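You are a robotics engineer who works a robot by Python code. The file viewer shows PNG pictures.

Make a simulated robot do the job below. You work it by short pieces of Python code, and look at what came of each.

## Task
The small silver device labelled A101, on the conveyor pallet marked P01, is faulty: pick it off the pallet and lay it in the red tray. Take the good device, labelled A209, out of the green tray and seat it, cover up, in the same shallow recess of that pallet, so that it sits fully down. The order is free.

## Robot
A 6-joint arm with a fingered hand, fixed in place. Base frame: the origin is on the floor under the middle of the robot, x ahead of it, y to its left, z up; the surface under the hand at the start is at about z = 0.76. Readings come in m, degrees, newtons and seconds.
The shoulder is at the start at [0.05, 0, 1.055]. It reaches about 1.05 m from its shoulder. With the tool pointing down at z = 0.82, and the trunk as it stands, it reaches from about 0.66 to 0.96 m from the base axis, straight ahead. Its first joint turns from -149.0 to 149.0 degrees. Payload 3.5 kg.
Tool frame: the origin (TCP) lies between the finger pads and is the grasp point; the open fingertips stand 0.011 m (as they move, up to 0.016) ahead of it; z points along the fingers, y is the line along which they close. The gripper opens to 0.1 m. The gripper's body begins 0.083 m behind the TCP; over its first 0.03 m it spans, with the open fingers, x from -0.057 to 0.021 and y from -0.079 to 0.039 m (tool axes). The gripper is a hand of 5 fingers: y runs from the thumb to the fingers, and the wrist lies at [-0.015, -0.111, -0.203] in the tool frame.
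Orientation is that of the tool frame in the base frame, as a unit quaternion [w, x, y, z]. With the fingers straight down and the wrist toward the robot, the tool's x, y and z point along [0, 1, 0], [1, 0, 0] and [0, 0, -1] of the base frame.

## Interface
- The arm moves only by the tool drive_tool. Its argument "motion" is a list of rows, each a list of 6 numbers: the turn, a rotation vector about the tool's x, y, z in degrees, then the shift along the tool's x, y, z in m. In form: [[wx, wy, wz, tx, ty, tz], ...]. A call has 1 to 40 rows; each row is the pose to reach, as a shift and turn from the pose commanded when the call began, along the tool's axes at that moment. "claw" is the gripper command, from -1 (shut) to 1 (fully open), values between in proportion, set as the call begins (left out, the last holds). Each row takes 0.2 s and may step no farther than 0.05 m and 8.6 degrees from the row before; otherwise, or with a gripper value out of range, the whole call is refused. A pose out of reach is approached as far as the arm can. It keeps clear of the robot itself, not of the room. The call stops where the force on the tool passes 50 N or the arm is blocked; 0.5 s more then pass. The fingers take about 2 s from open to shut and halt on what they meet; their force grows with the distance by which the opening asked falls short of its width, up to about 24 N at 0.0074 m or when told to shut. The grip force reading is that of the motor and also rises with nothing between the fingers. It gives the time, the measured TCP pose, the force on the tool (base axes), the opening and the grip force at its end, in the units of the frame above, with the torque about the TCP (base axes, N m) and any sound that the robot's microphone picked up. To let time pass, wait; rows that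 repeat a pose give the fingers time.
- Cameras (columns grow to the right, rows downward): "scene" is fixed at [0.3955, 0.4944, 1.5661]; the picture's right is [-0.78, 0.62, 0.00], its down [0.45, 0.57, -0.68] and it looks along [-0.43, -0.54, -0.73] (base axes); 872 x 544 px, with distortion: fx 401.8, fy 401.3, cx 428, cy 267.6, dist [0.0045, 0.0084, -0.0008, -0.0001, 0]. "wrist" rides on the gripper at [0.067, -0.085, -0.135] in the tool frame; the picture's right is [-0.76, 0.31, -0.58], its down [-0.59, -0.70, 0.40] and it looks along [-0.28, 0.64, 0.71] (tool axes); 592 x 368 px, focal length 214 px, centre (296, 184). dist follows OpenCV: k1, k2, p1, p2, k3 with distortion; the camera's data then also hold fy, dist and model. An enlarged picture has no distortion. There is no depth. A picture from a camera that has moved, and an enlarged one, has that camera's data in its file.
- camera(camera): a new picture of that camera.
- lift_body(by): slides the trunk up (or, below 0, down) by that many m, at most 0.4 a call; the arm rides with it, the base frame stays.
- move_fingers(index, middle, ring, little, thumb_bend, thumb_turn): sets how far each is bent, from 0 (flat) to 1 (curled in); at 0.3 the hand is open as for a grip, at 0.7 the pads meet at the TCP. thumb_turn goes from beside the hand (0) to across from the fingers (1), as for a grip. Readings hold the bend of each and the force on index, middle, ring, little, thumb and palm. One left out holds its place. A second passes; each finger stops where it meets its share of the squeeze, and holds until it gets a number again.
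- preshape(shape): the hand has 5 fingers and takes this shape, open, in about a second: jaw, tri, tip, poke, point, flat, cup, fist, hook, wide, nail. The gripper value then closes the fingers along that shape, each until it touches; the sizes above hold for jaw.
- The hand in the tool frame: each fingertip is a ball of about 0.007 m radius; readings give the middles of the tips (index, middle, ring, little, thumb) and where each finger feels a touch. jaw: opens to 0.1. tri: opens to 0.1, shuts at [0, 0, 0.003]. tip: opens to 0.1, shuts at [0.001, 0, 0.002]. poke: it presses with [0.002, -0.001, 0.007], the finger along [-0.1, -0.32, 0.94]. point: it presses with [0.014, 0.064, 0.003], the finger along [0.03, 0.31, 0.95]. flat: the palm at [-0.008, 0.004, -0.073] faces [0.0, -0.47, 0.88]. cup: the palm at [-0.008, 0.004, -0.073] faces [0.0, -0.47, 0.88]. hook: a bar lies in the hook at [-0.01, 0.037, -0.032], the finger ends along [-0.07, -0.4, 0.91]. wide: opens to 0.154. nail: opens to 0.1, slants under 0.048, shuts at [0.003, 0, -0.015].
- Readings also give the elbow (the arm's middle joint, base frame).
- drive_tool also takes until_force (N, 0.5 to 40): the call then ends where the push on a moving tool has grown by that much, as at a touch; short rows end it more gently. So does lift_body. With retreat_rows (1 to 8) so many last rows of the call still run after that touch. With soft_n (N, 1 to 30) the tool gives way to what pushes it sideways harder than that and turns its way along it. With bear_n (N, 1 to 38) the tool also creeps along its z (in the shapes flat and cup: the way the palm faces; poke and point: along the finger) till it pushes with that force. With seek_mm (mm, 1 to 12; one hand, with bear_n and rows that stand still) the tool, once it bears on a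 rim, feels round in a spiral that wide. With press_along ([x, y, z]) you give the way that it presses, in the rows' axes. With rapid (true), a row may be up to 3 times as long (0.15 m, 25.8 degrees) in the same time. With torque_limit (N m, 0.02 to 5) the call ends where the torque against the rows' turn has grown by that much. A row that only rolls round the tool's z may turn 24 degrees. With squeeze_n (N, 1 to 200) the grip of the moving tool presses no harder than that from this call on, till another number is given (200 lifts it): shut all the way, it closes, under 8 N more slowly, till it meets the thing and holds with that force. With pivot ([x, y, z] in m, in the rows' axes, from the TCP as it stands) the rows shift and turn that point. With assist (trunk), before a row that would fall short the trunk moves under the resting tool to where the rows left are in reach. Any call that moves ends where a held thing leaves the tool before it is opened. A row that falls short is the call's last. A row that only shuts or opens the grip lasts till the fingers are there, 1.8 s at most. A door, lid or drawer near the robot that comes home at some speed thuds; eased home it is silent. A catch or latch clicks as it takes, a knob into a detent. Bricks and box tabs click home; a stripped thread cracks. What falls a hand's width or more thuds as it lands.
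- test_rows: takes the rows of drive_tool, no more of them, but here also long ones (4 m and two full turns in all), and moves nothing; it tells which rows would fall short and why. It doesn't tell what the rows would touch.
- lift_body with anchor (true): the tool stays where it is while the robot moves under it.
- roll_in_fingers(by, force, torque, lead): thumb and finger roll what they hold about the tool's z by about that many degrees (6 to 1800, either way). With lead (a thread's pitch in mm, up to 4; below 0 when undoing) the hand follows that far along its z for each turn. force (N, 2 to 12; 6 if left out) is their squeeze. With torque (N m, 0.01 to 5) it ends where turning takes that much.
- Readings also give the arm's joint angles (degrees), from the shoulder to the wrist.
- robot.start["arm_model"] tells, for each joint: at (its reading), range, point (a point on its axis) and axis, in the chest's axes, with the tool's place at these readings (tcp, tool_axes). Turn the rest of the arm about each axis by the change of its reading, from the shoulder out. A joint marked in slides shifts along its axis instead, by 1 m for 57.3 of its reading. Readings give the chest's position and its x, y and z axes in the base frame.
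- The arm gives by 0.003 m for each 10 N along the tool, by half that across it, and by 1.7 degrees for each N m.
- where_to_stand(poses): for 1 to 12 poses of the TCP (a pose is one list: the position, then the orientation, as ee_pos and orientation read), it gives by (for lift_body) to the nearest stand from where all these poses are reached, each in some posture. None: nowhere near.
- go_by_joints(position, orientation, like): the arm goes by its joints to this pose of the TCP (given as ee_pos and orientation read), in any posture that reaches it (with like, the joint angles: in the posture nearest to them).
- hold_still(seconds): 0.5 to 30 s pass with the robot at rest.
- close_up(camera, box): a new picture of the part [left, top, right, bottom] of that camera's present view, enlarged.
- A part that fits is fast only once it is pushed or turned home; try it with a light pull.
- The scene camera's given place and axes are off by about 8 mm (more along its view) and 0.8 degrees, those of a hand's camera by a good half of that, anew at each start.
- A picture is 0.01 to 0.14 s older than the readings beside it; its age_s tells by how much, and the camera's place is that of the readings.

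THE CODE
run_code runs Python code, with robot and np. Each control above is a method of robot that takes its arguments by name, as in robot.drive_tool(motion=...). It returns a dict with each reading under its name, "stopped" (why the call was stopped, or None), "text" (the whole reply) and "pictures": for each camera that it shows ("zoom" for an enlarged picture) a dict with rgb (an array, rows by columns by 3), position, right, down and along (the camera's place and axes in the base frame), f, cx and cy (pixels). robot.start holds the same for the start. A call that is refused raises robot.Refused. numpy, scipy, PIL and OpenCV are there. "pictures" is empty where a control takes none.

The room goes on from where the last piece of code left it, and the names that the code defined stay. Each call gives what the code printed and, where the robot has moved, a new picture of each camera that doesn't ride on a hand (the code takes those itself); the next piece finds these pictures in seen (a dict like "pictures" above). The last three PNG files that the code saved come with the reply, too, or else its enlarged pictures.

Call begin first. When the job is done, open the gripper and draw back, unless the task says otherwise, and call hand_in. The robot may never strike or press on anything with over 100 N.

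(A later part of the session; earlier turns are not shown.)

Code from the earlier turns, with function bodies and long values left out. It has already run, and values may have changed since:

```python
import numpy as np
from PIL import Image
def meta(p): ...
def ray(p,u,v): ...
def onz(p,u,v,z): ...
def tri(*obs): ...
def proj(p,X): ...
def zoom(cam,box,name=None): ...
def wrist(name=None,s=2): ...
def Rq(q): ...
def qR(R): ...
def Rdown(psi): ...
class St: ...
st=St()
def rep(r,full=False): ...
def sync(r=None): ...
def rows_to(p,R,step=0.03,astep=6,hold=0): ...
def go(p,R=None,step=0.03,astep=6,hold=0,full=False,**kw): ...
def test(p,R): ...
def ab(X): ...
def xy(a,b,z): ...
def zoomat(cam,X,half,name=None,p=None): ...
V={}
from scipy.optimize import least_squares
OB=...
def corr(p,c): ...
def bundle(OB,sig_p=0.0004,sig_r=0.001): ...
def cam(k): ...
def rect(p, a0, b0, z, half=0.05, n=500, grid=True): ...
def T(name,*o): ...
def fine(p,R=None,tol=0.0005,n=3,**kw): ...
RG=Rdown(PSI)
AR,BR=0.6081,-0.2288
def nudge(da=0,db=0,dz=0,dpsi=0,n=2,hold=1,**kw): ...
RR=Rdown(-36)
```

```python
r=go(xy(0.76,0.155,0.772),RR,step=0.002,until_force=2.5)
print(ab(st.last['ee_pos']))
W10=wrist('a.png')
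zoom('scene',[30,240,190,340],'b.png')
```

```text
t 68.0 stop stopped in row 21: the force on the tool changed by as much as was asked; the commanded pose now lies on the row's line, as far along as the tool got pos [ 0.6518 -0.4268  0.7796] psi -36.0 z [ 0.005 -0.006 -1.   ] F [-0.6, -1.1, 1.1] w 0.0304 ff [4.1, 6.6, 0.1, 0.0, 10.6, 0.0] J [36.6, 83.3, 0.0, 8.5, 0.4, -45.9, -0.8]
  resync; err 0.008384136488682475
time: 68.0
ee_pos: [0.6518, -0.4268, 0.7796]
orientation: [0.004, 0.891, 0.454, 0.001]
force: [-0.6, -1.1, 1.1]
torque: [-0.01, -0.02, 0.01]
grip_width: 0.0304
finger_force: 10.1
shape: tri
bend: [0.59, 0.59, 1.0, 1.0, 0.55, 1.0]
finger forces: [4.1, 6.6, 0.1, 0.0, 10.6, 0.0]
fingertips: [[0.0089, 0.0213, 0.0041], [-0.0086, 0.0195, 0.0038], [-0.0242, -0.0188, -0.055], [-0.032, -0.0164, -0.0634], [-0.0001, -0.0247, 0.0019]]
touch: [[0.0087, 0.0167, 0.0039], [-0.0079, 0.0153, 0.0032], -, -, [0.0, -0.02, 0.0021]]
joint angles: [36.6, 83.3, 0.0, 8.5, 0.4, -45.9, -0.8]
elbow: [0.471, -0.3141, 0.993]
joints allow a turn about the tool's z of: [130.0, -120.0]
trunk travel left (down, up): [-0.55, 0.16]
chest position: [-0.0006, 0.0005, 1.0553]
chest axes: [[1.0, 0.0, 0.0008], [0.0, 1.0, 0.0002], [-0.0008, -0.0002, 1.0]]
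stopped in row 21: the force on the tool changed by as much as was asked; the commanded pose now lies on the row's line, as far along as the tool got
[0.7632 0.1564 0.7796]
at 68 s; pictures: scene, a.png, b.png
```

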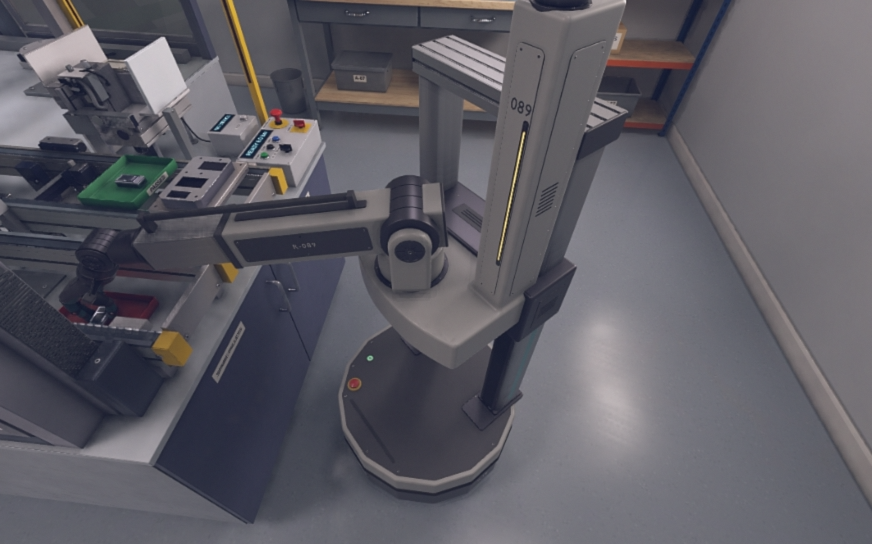

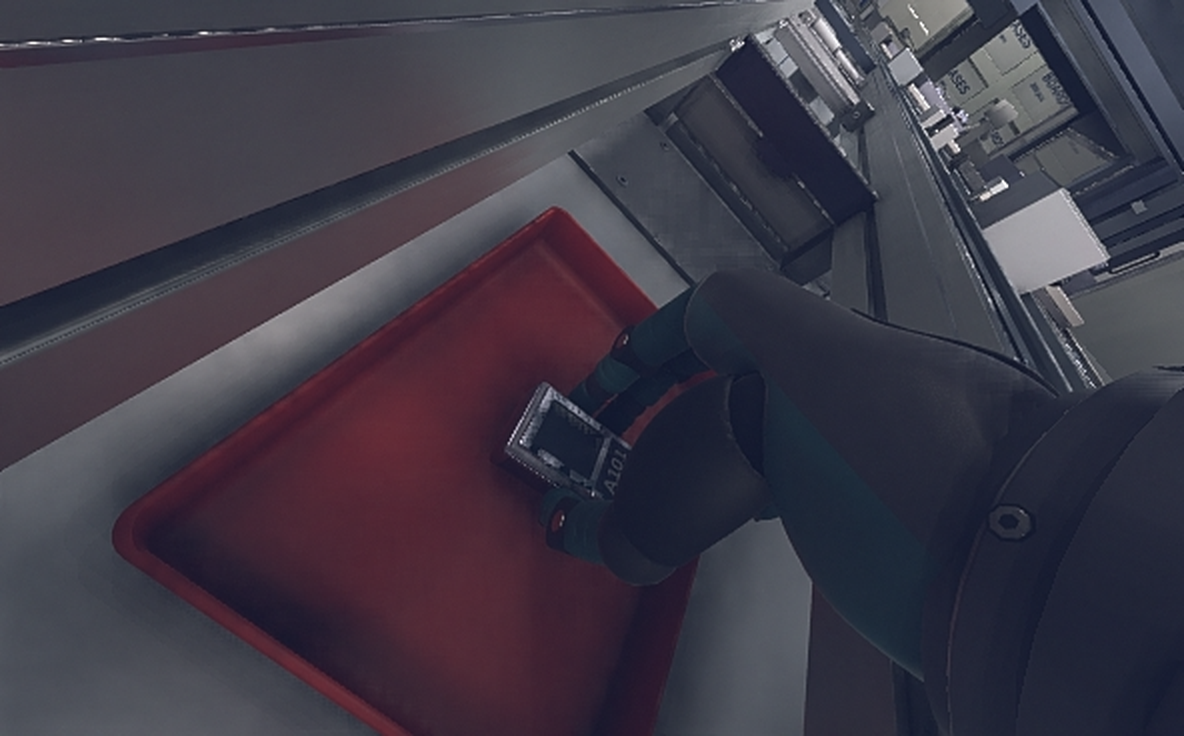

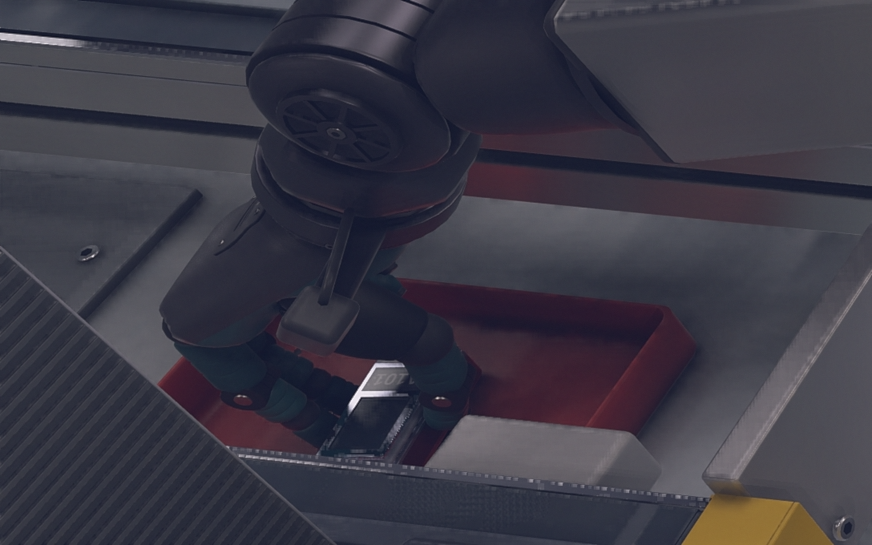

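```python
r=robot.drive_tool(motion=[[0]*6]*4,claw=0.2);rep(r);sync()
go(xy(0.76,0.153,0.82),RR,step=0.006,until_force=6)
wrist('a.png')
if not st.last['stopped']:
    go(xy(0.76,0.15,0.90),RR,step=0.012)
    go(xy(0.76,0.13,0.96),RR,step=0.015)
    zoomat('wrist',xy(0.76,0.155,0.775),90,'b.png')
```

```text
t 70.0 stop None pos [ 0.6518 -0.4268  0.7793] psi -36.0 z [ 0.005 -0.006 -1.   ] F [0.2, -0.4, 0.6] w 0.0613 ff [0.0, 0.0, 0.1, 0.1, 0.0, 0.1] J [36.6, 83.3, 0.0, 8.6, 0.5, -45.9, -0.8]
t 72.0 stop None pos [ 0.6461 -0.4257  0.8202] psi -36.0 z [-0.001  0.002 -1.   ] F [-0.4, -0.4, 0.6] w 0.0613 ff [0.0, 0.0, 0.1, 0.0, 0.0, 0.0] J [36.9, 87.1, 0.0, 8.2, 0.7, -50.3, -1.1]
t 73.7 stop None pos [ 0.6437 -0.4291  0.8998] psi -36.0 z [-0.001  0.002 -1.   ] F [-0.1, 0.2, 0.4] w 0.0613 ff [0.1, 0.0, 0.0, 0.1, 0.1, 0.0] J [37.1, 94.4, 0.0, 8.3, 0.9, -57.5, -1.4]
t 75.2 stop None pos [ 0.6305 -0.4443  0.9583] psi -36.0 z [-0.001  0.002 -1.   ] F [-0.4, -0.8, 0.6] w 0.0613 ff [0.0, 0.1, 0.0, 0.0, 0.0, 0.1] J [39.1, 99.8, 0.0, 8.6, 2.2, -62.9, -3.4]
at 75 s; pictures: scene, a.png, b.png
```

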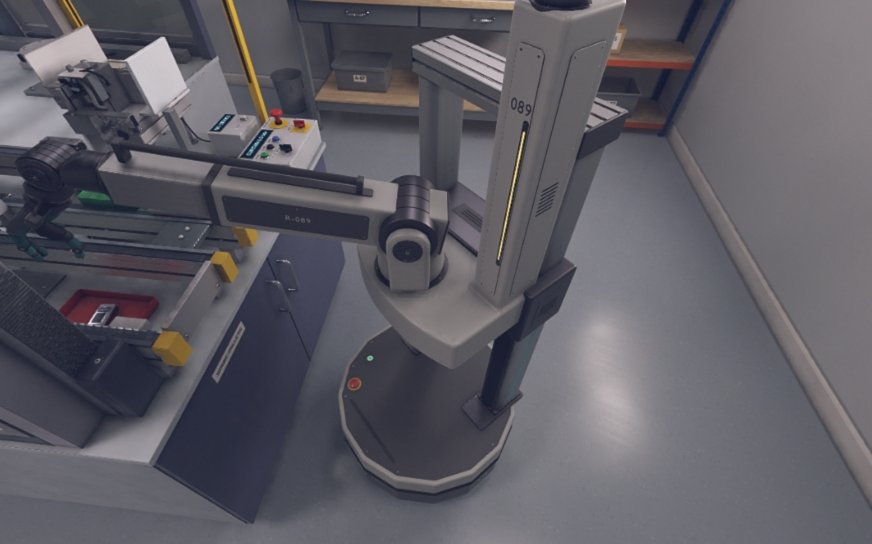

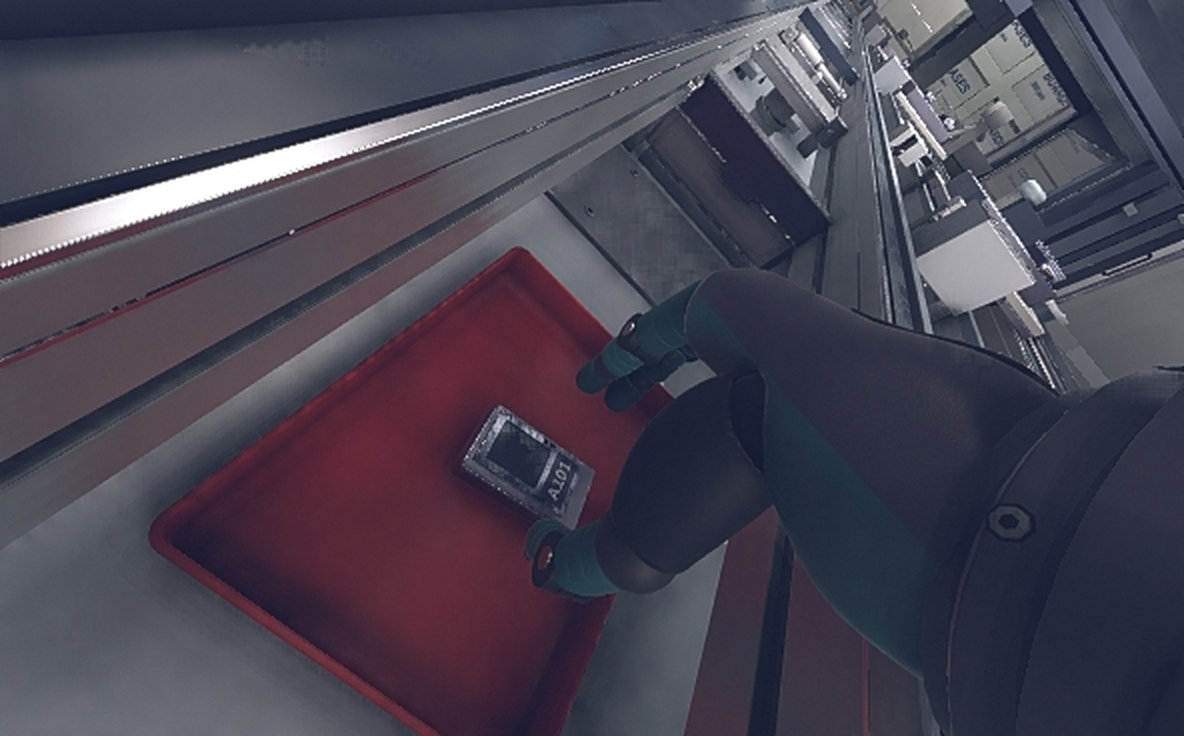

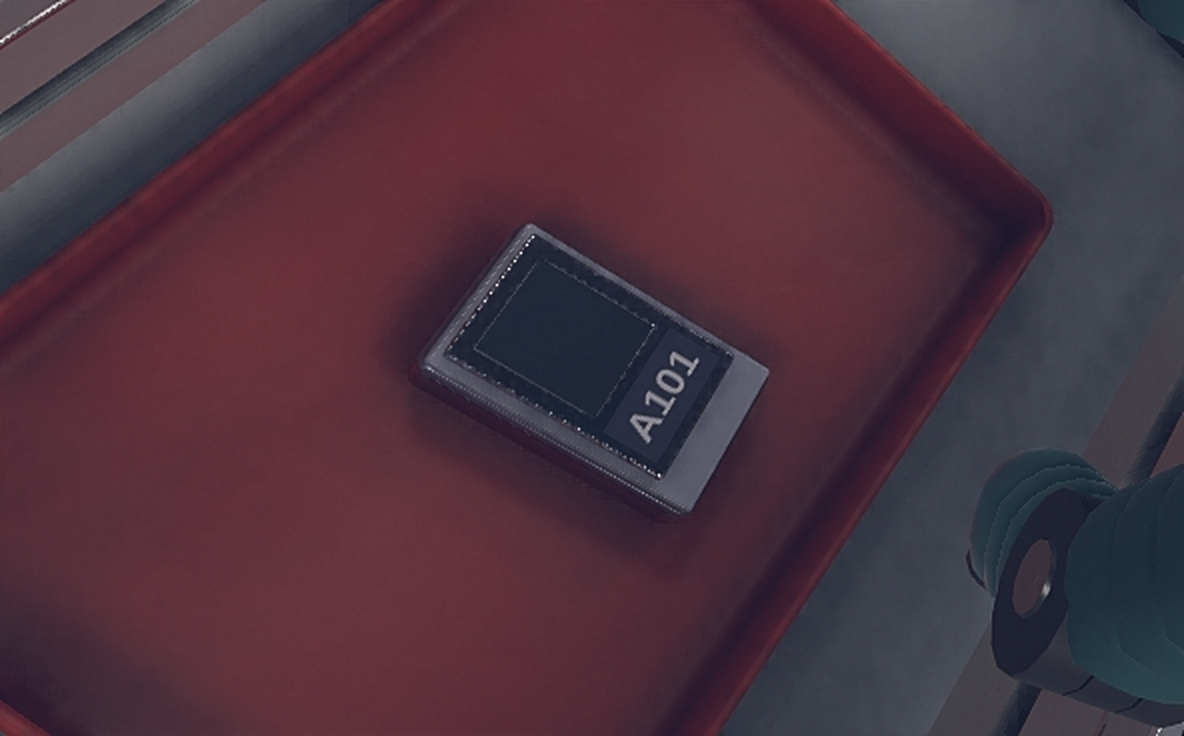

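```python
X=[]
for u2,u3 in [((413,118),(178,88)),((510,120),(315,10)),((542,218),(488,110)),((446,220),(368,188))]:
    P,e=tri((cam('b2'),u2[0]/1.5,u2[1]/1.5),(cam('b3'),u3[0]/1.5,u3[1]/1.5));print(ab(P),e);X.append(P)
go(xy(0.74,0.07,1.04),RR,step=0.025)
go(xy(0.66,-0.20,1.05),Rdown(-90),step=0.03,astep=5,hold=2)
V['e2']=zoomat('wrist',xy(AR,BR,0.95),70,'a.png')
V['b4']=zoomat('wrist',np.mean(X,0),60,'b.png')
wrist('c.png')
```

```text
[ 0.8532 -0.1724  0.9199] [0.0001, 0.0001]
[ 0.8544 -0.195   0.9171] [0.0005, 0.0005]
[ 0.8267 -0.1946  0.9175] [0.0003, 0.0003]
[ 0.8274 -0.1735  0.917 ] [0.0002, 0.0002]
t 76.8 stop None pos [ 0.5757 -0.4721  1.0401] psi -36.0 z [ 0.002  0.001 -1.   ] F [0.1, -0.6, -0.5] w 0.0613 ff [0.1, 0.1, 0.0, 0.0, 0.0, 0.0] J [44.5, 107.5, 0.0, 8.4, 5.4, -71.0, -8.5]
t 79.7 stop None pos [ 0.3251 -0.6082  1.0499] psi -89.7 z [ 0.002  0.008 -1.   ] F [-0.2, -0.5, -0.2] w 0.0613 ff [0.0, 0.0, 0.0, 0.0, 0.1, 0.0] J [62.3, 109.4, 0.0, 6.7, -16.2, -76.5, 26.5]
at 80 s; pictures: scene, a.png, b.png, c.png
```

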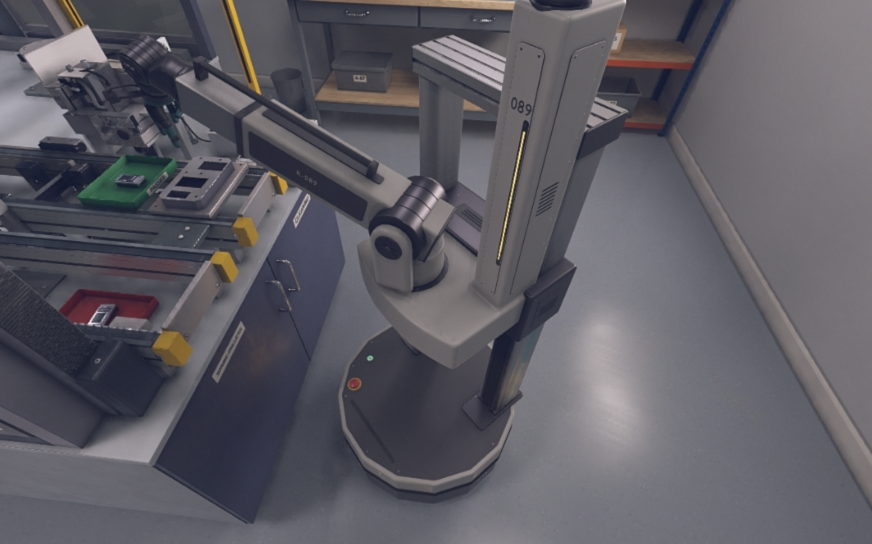

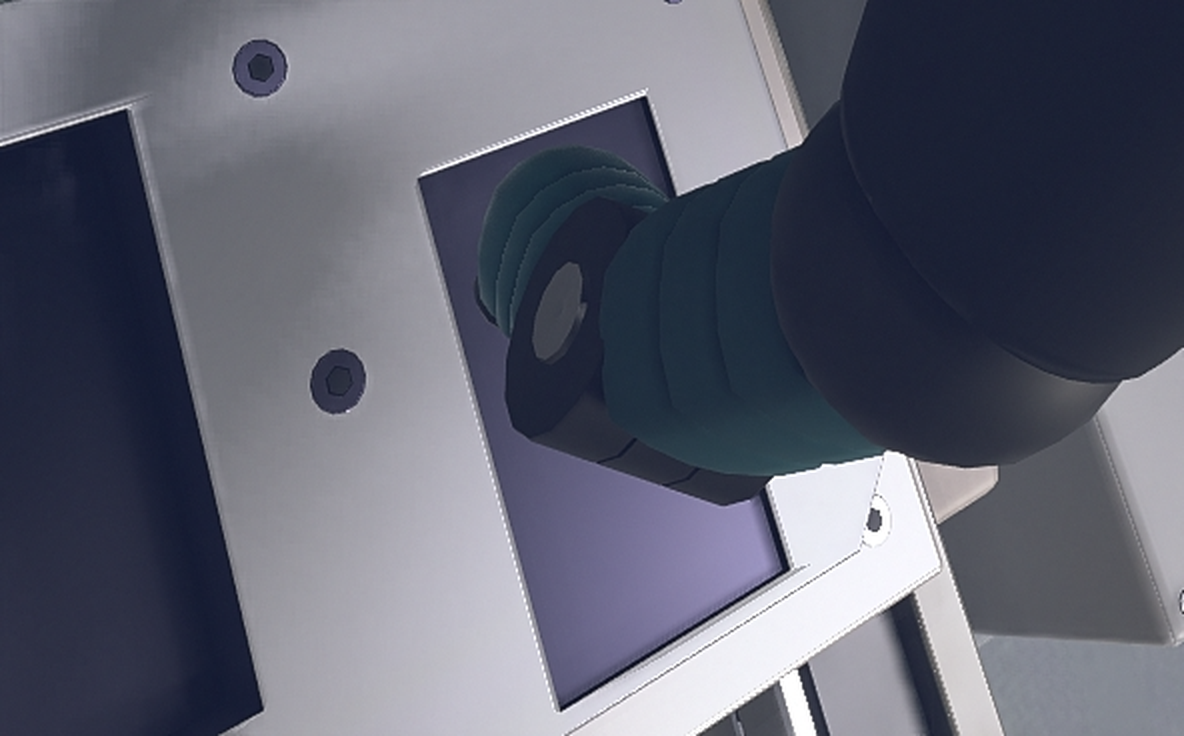

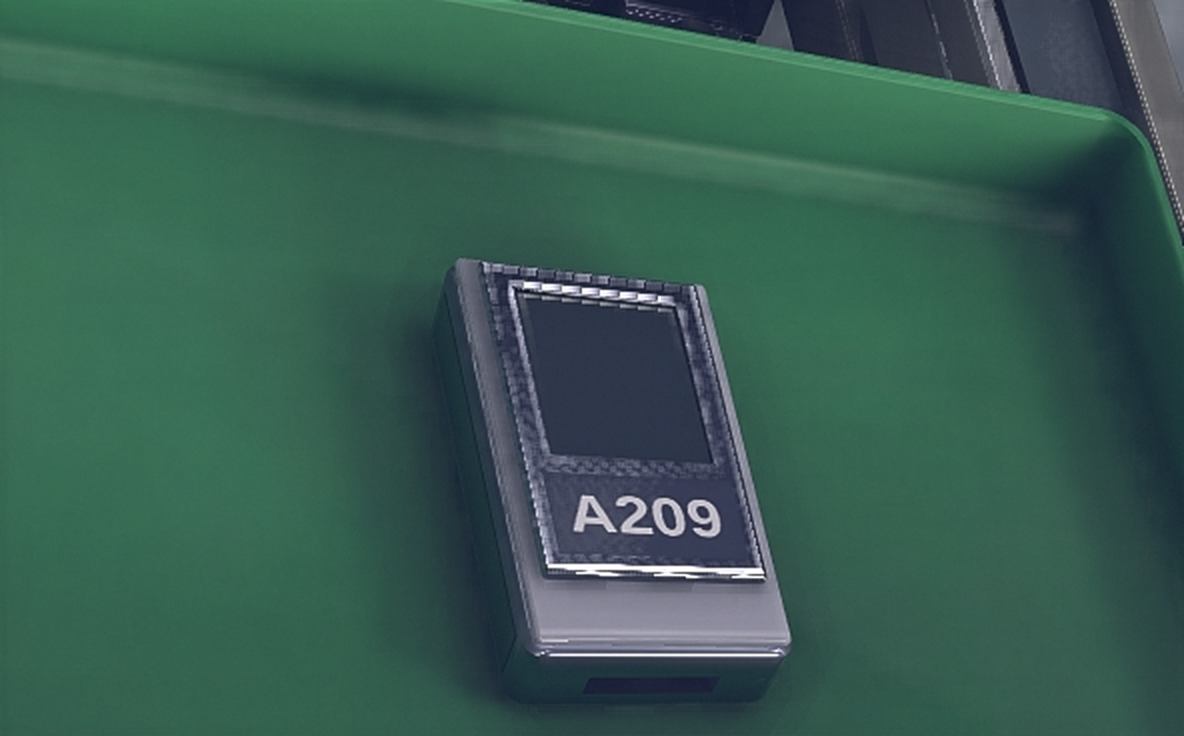

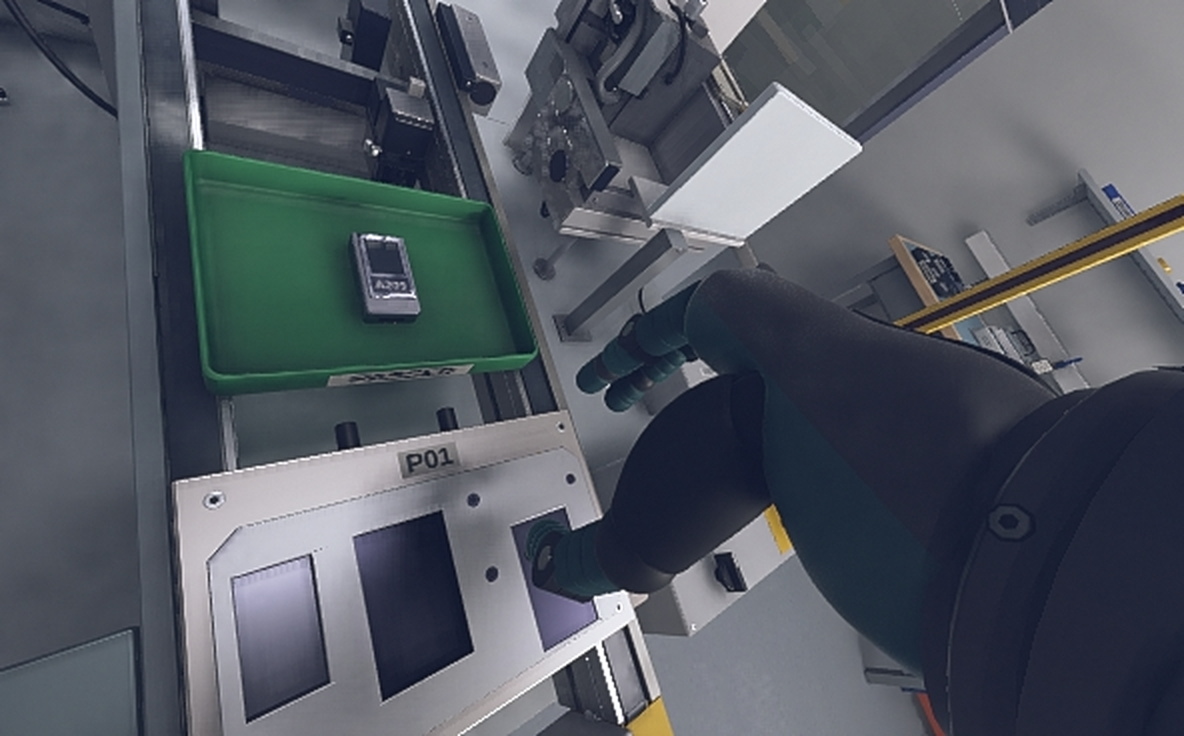

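```python
go(xy(0.80,-0.184,1.03),RG,step=0.025,astep=5,hold=2)
V['b5']=zoomat('wrist',xy(0.83,-0.184,0.915),60,'a.png')
go(xy(0.83,-0.184,0.965),RG,step=0.012,hold=2)
V['b6']=zoomat('wrist',xy(0.83,-0.184,0.915),70,'b.png')
wrist('c.png')
```

```text
t 81.9 stop None pos [ 0.4378 -0.6958  1.0278] psi -134.8 z [ 0.     0.006 -1.   ] F [-0.2, -0.5, 0.7] w 0.0613 ff [0.0, 0.0, 0.0, 0.1, 0.0, 0.0] J [52.9, 103.0, 0.0, 17.1, -36.6, -95.8, 75.5]
t 84.4 stop None pos [ 0.4594 -0.7147  0.9633] psi -134.6 z [-0.001  0.007 -1.   ] F [-0.5, 0.9, 0.3] w 0.0613 ff [0.0, 0.1, 0.0, 0.1, 0.1, 0.0] J [52.7, 98.1, 0.0, 18.1, -36.4, -91.9, 78.6]
at 84 s; pictures: scene, a.png, b.png, c.png
```

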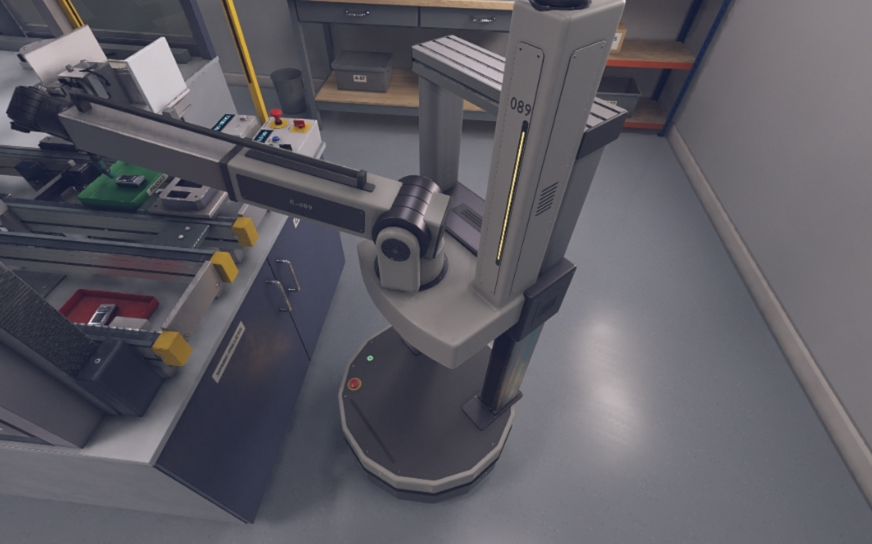

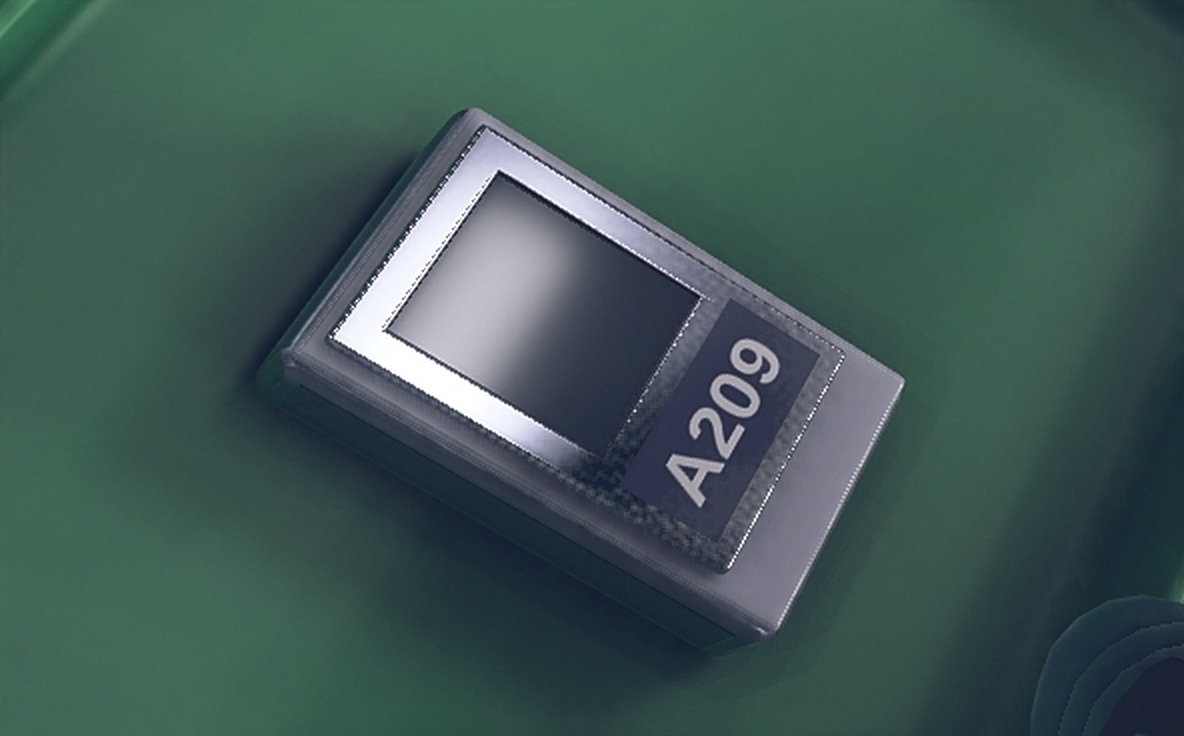

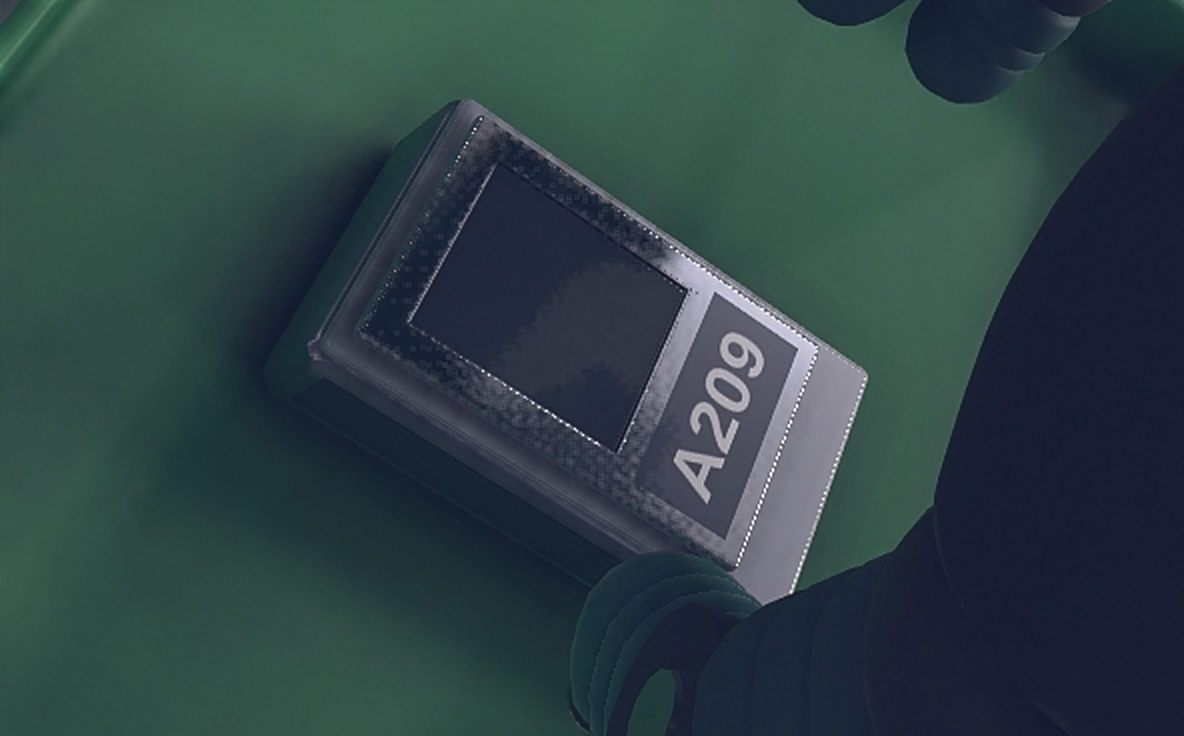

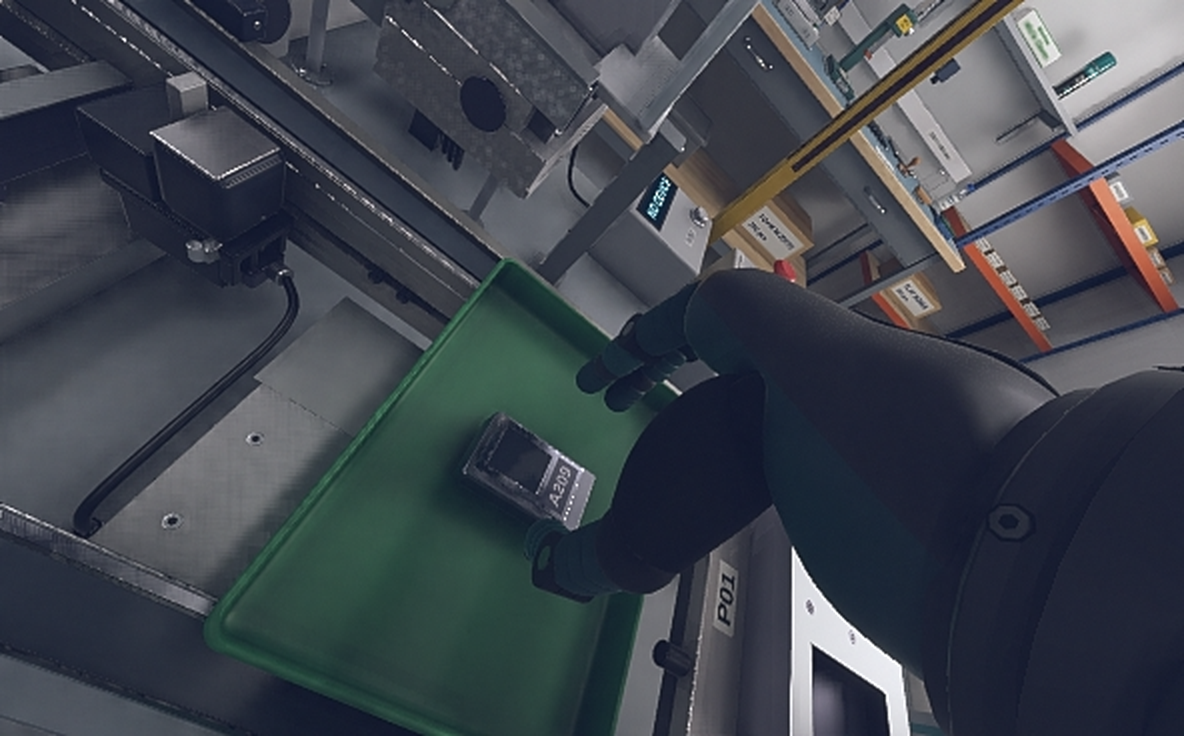

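```python
k=2/1.5
OB['d1']=dict(b2=(413*k,118*k),b3=(178*k,88*k),b4=(515,290),b5=(386,330),b6=(411,320))
OB['d2']=dict(b2=(510*k,120*k),b3=(315*k,10*k),b4=(675,306),b5=(498,171),b6=(498,163))
OB['d3']=dict(b2=(542*k,218*k),b3=(488*k,110*k),b4=(714,465),b5=(702,298),b6=(689,290))
OB['d4']=dict(b2=(446*k,220*k),b3=(368*k,188*k),b4=(548,455),b6=(618,451))
for n,uv in dict(s1=(260,68),s2=(338,381),r1=(417,177),r4=(559,713),s6=(874,520)).items(): OB[n]['e2']=uv
OB['r2']=dict(e2=(647,93),p7=(420,128),p4=(473,129),p8=(405,135),p9=(416,139))
OB['r3']=dict(e2=(792,570),p6=(706,591))
for n,uv in dict(s1=(36,415),s2=(347,602),s3=(349,17),r1=(272,379),c1=(434,317),c3=(675,298),c4=(624,441)).items(): OB[n]['p8']=uv
for n,uv in dict(s1=(46,424),s2=(358,610),s3=(361,22),r1=(284,387)).items(): OB[n]['p9']=uv
def bundle(OB,sig_p=0.0006,sig_r=0.0015):
    names=list(OB);views=sorted({v for n in names for v in OB[n]})
    X0=[tri(*[(V[v],u/2,w/2) for v,(u,w) in OB[n].items()])[0] for n in names]
    flat=[i for i,n in enumerate(names) if n in 's1 s2 s3 s4 s5 q1 q2 q3 q4 r1 r2 r3 r4'.split()]
    def unpack(x):
        c=x[:6];e=x[6:6+6*len(views)].reshape(-1,6);X=x[6+6*len(views):].reshape(-1,3);return c,e,X
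    def res(x):
        c,e,X=unpack(x);cams={v:corr(V[v],c+e[i]) for i,v in enumerate(views)}
        r=[]
        for n,P in zip(names,X):
            for v,uv in OB[n].items(): r+=list((proj(cams[v],P)*2-uv)/1.5)
        return np.r_[r,c[:3]/0.008,c[3:]/0.004,(e[:,:3]/sig_r).ravel(),(e[:,3:]/sig_p).ravel(),(X[flat,2]-0.951)/0.0004]
    s=least_squares(res,np.r_[np.zeros(6+6*len(views)),np.ravel(X0)],loss='soft_l1',x_scale=0.001)
    c,e,X=unpack(s.x);nr=sum(2*len(OB[n]) for n in names)
    print('rms',1.5*np.sqrt(np.mean(s.fun[:nr]**2)),'c deg',np.degrees(c[:3]),'mm',c[3:]*1000)
    print('e',dict(zip(views,(e*1000).round(1).tolist())))
    return c,dict(zip(views,e)),dict(zip(names,X))
C,E,L=bundle(OB)
for n in L: print(n,ab(L[n]))
ZP=0.951
zB=np.mean([L[n][2] for n in ('d1','d2','d3','d4')]);zA=np.mean([L[n][2] for n in ('c1','c2','c3','c4')]);print(zA,zB)
Image.fromarray(np.hstack([rect(cam(k),0.83,-0.184,zB) for k in ('b4','b5','b6')])).save('a.png')
Image.fromarray(np.hstack([rect(cam(k),0.61,-0.23,zA) for k in ('p4','p5','p7')])).save('b.png')
Image.fromarray(np.hstack([rect(cam(k),0.61,-0.23,ZP) for k in ('e1','e2','p9')])).save('c.png')
```

```text
rms 1.196474091952351 c deg [0.1514 0.1623 0.2915] mm [-0.0174 -0.2762 -4.6208]
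e {'b2': [0.1, 0.1, -0.4, 0.0, 0.1, 0.1], 'b3': [-0.2, 0.4, 0.2, 0.1, 0.0, 0.1], 'b4': [-0.2, -0.1, -0.0, -0.0, 0.1, 0.1], 'b5': [0.2, -0.3, 0.3, -0.2, -0.2, -0.1], 'b6': [-0.2, 0.2, -0.0, 0.2, 0.2, -0.2], 'e2': [0.8, -1.0, -0.5, -0.1, 0.1, 1.0], 'p2': [-0.0, -0.3, 0.2, -0.1, 0.0, 0.1], 'p3': [-0.8, 0.1, 0.6, -0.1, 0.0, -0.2], 'p4': [0.7, 1.1, -0.4, 0.7, -0.2, 0.1], 'p5': [-0.0, 0.4, -0.8, 0.2, 0.3, -0.2], 'p6': [-0.1, -0.1, 0.8, -0.1, -0.2, 0.0], 'p7': [-0.1, -0.3, 0.7, -0.4, -0.2, -0.6], 'p8': [-0.1, 0.2, -0.8, 0.6, 0.4, -0.3], 'p9': [0.2, -0.1, 0.3, -0.3, -0.3, 0.5]}
s1 [ 0.661  -0.1918  0.9511]
s2 [ 0.6213 -0.1917  0.951 ]
s3 [ 0.6559 -0.2584  0.951 ]
s4 [ 0.6011 -0.2583  0.9509]
s5 [ 0.5865 -0.0986  0.951 ]
s6 [ 0.5651 -0.2853  0.9211]
q1 [ 0.661  -0.1319  0.951 ]
q2 [ 0.6608 -0.174   0.951 ]
q3 [ 0.5915 -0.1736  0.9509]
q4 [ 0.5914 -0.1316  0.951 ]
r1 [ 0.6409 -0.209   0.9512]
r4 [ 0.5744 -0.2089  0.951 ]
c1 [ 0.6319 -0.2175  0.9694]
c2 [ 0.6318 -0.2391  0.9688]
c3 [ 0.6045 -0.2393  0.969 ]
c4 [ 0.6046 -0.2181  0.9686]
d1 [ 0.854  -0.174   0.9223]
d2 [ 0.8539 -0.1955  0.9219]
d3 [ 0.8264 -0.1954  0.922 ]
d4 [ 0.8266 -0.1741  0.9222]
r2 [ 0.6413 -0.2482  0.9509]
r3 [ 0.5743 -0.2479  0.9511]
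0.9689418287736838 0.9221121753775411
at 84 s; pictures: a.png, b.png, c.png
```

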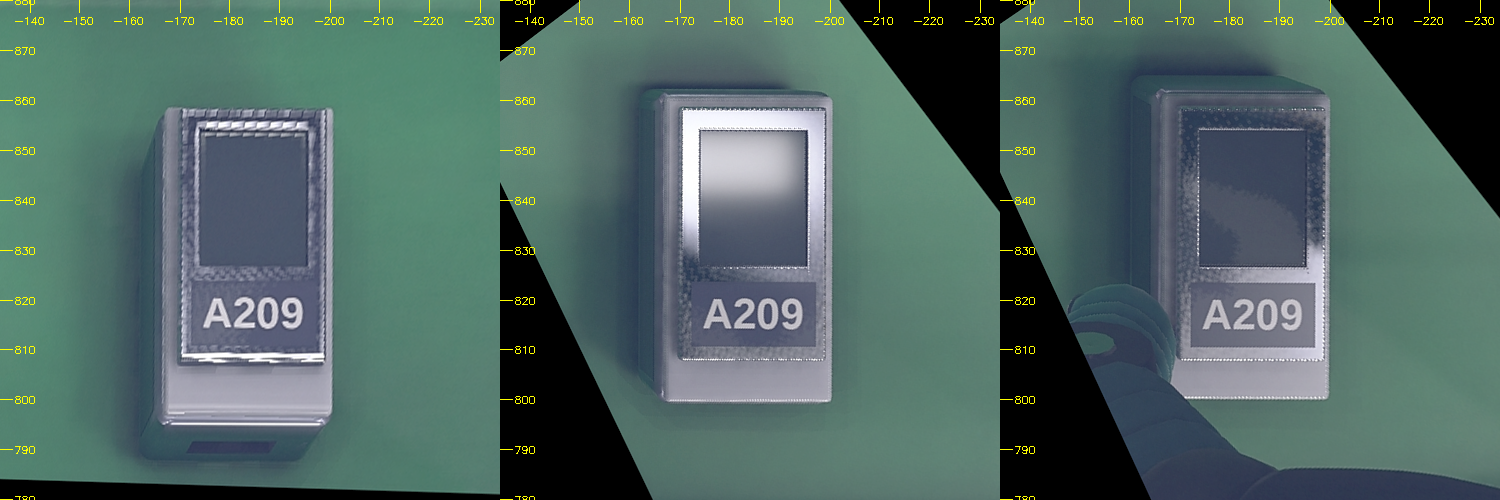

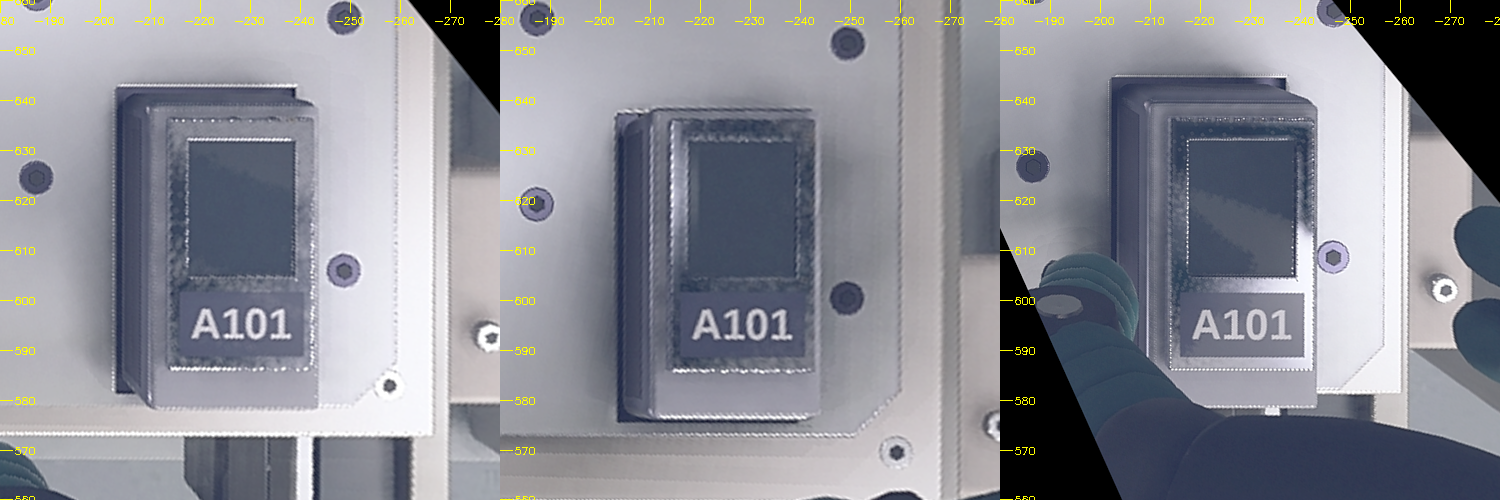

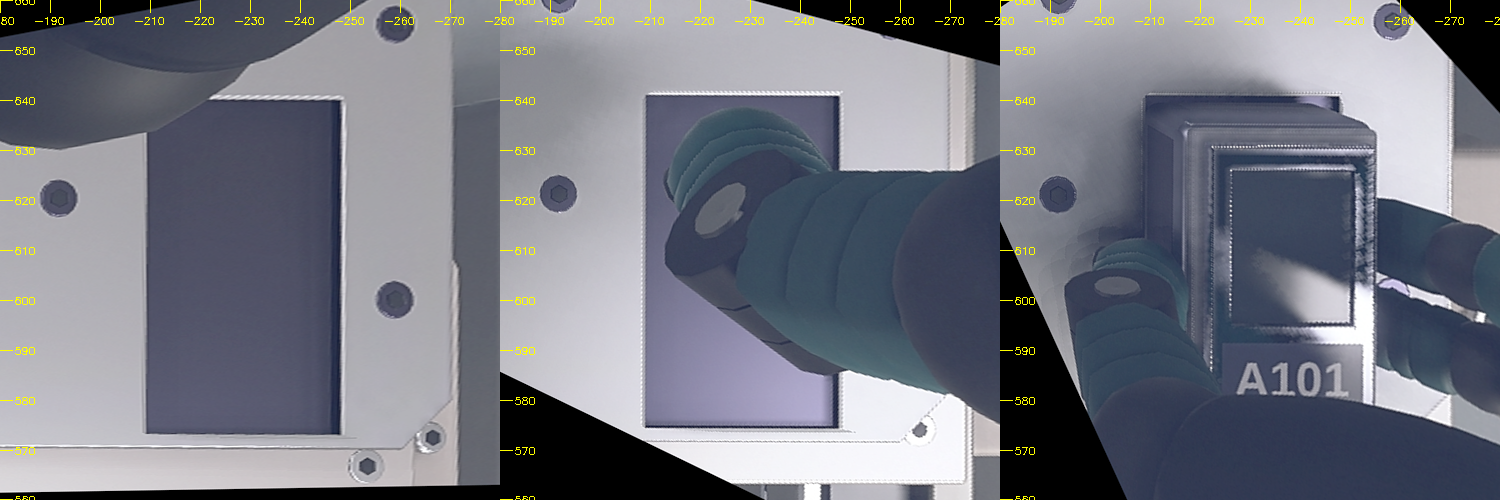

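```python
AB,BB=0.8297,-0.1855
sync()
go(xy(AB,BB,0.935),RG,step=0.008,until_force=4,hold=1)
print(ab(st.last['ee_pos']))
if not st.last['stopped']:
    go(xy(AB,BB,0.9185),RG,step=0.003,until_force=3,hold=1)
print(ab(st.last['ee_pos']))
V['b7']=zoom('wrist',[180,150,380,274]);Image.fromarray(V['b7']['rgb']).resize((1184,736),Image.LANCZOS).save('a.png')
zoomat('scene',xy(AB,BB,0.95),50,'b.png')
Image.fromarray(rect(cam('b7'),0.83,-0.184,zB)).save('c.png')
```

```text
t 85.8 stop None pos [ 0.4586 -0.7188  0.935 ] psi -134.6 z [ 0.    -0.004 -1.   ] F [0.1, -1.2, -0.2] w 0.0613 ff [0.1, 0.0, 0.0, 0.0, 0.0, 0.0] J [52.7, 96.0, 0.0, 17.8, -36.7, -89.7, 80.1]
[ 0.8319 -0.1869  0.935 ]
t 87.5 stop None pos [ 0.4579 -0.7176  0.9167] psi -134.7 z [ 0.    -0.004 -1.   ] F [-0.3, -0.8, 0.3] w 0.0613 ff [0.0, 0.0, 0.0, 0.1, 0.1, 0.0] J [52.8, 94.8, 0.0, 17.8, -36.7, -88.7, 80.8]
[ 0.8306 -0.1865  0.9167]
at 87 s; pictures: scene, a.png, b.png, c.png
```

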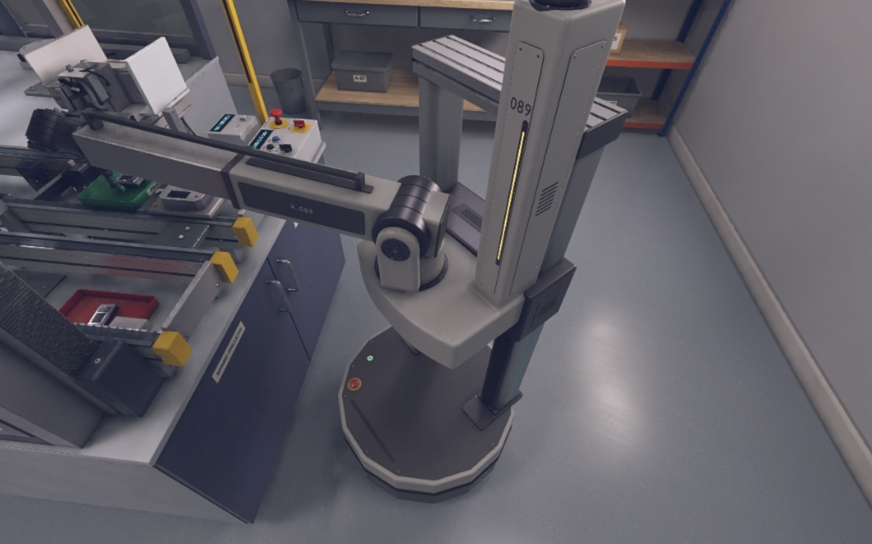

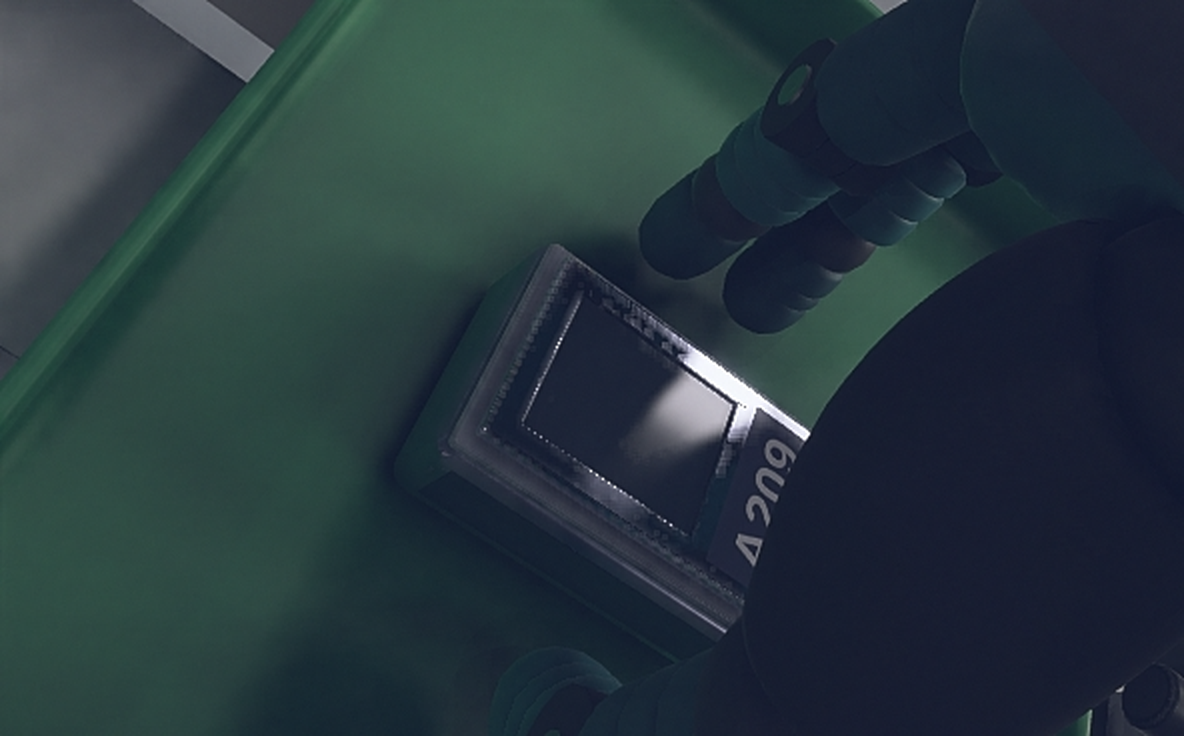

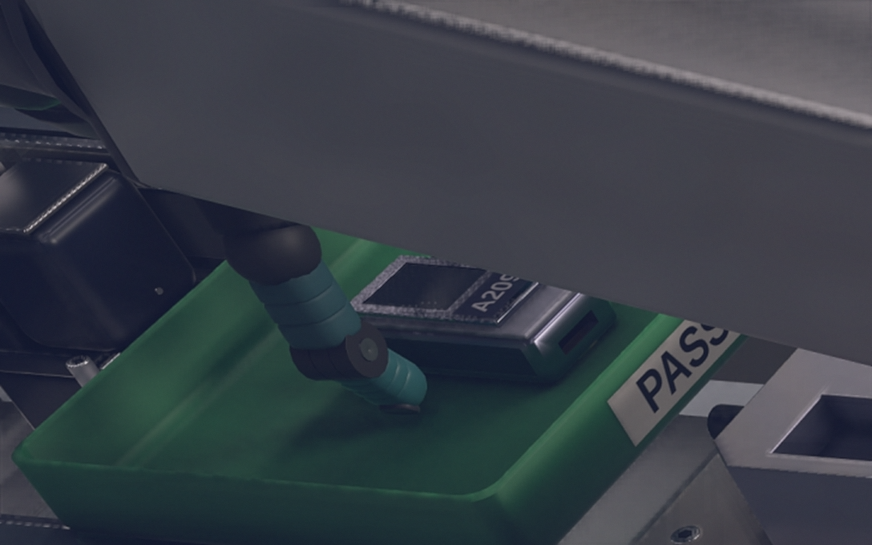

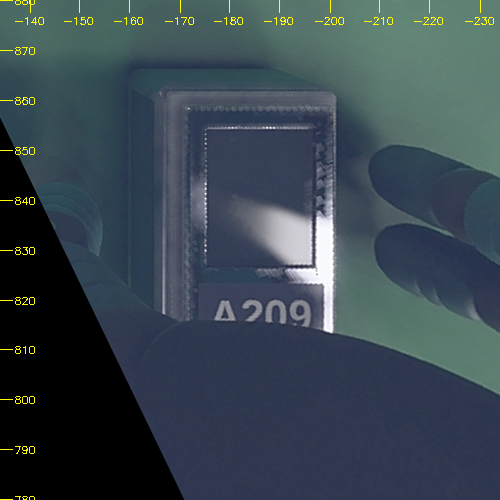

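```python
nudge(dz=0.0017,da=-0.0005)
r=robot.drive_tool(motion=[[0]*6]*4,claw=-1,squeeze_n=10);rep(r,True);sync()
V['h3']=zoom('wrist',[180,150,380,274]);Image.fromarray(V['h3']['rgb']).resize((1184,736),Image.LANCZOS).save('a.png')
```

```text
t 88.1 stop None pos [ 0.4578 -0.7188  0.92  ] psi -134.6 z [ 0.    -0.004 -1.   ] F [0.1, 0.3, -0.1] w 0.0613 ff [0.0, 0.1, 0.0, 0.0, 0.0, 0.0] J [52.8, 94.9, 0.0, 17.7, -36.7, -88.8, 80.7]
  ab [ 0.8313 -0.1875  0.92  ]
t 90.6 stop None pos [ 0.4579 -0.7188  0.9201] psi -134.6 z [ 0.    -0.004 -1.   ] F [0.3, -0.5, 1.2] w 0.0272 ff [7.6, 3.4, 0.1, 0.0, 11.0, 0.1] J [52.8, 94.9, 0.0, 17.8, -36.7, -88.8, 80.7]
time: 90.6
ee_pos: [0.4579, -0.7188, 0.9201]
orientation: [0.002, 0.925, -0.379, 0.001]
force: [0.3, -0.5, 1.2]
mean force: [-0.05, -0.21, 0.07]
torque: [0.01, -0.04, -0.02]
grip_width: 0.0272
finger_force: 9.9
shape: tri
bend: [0.6, 0.61, 0.99, 1.0, 0.56, 1.0]
finger forces: [7.6, 3.4, 0.1, 0.0, 11.0, 0.1]
fingertips: [[0.0083, 0.017, 0.0042], [-0.0081, 0.0193, 0.0028], [-0.0229, -0.0184, -0.0497], [-0.0307, -0.0186, -0.0591], [-0.0002, -0.0275, 0.0026]]
touch: [[0.0086, 0.0134, 0.004], [-0.0087, 0.0135, 0.0035], -, -, [-0.0004, -0.0228, 0.0026]]
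joint angles: [52.8, 94.9, 0.0, 17.8, -36.7, -88.8, 80.7]
elbow: [0.4666, -0.5466, 1.1142]
joints allow a turn about the tool's z of: [10.0, -140.0]
trunk travel left (down, up): [-0.55, 0.16]
chest position: [-0.0004, 0.0001, 1.0548]
chest axes: [[1.0, 0.0, 0.0009], [0.0, 1.0, 0.0008], [-0.0009, -0.0008, 1.0]]
at 91 s; pictures: scene, a.png
```

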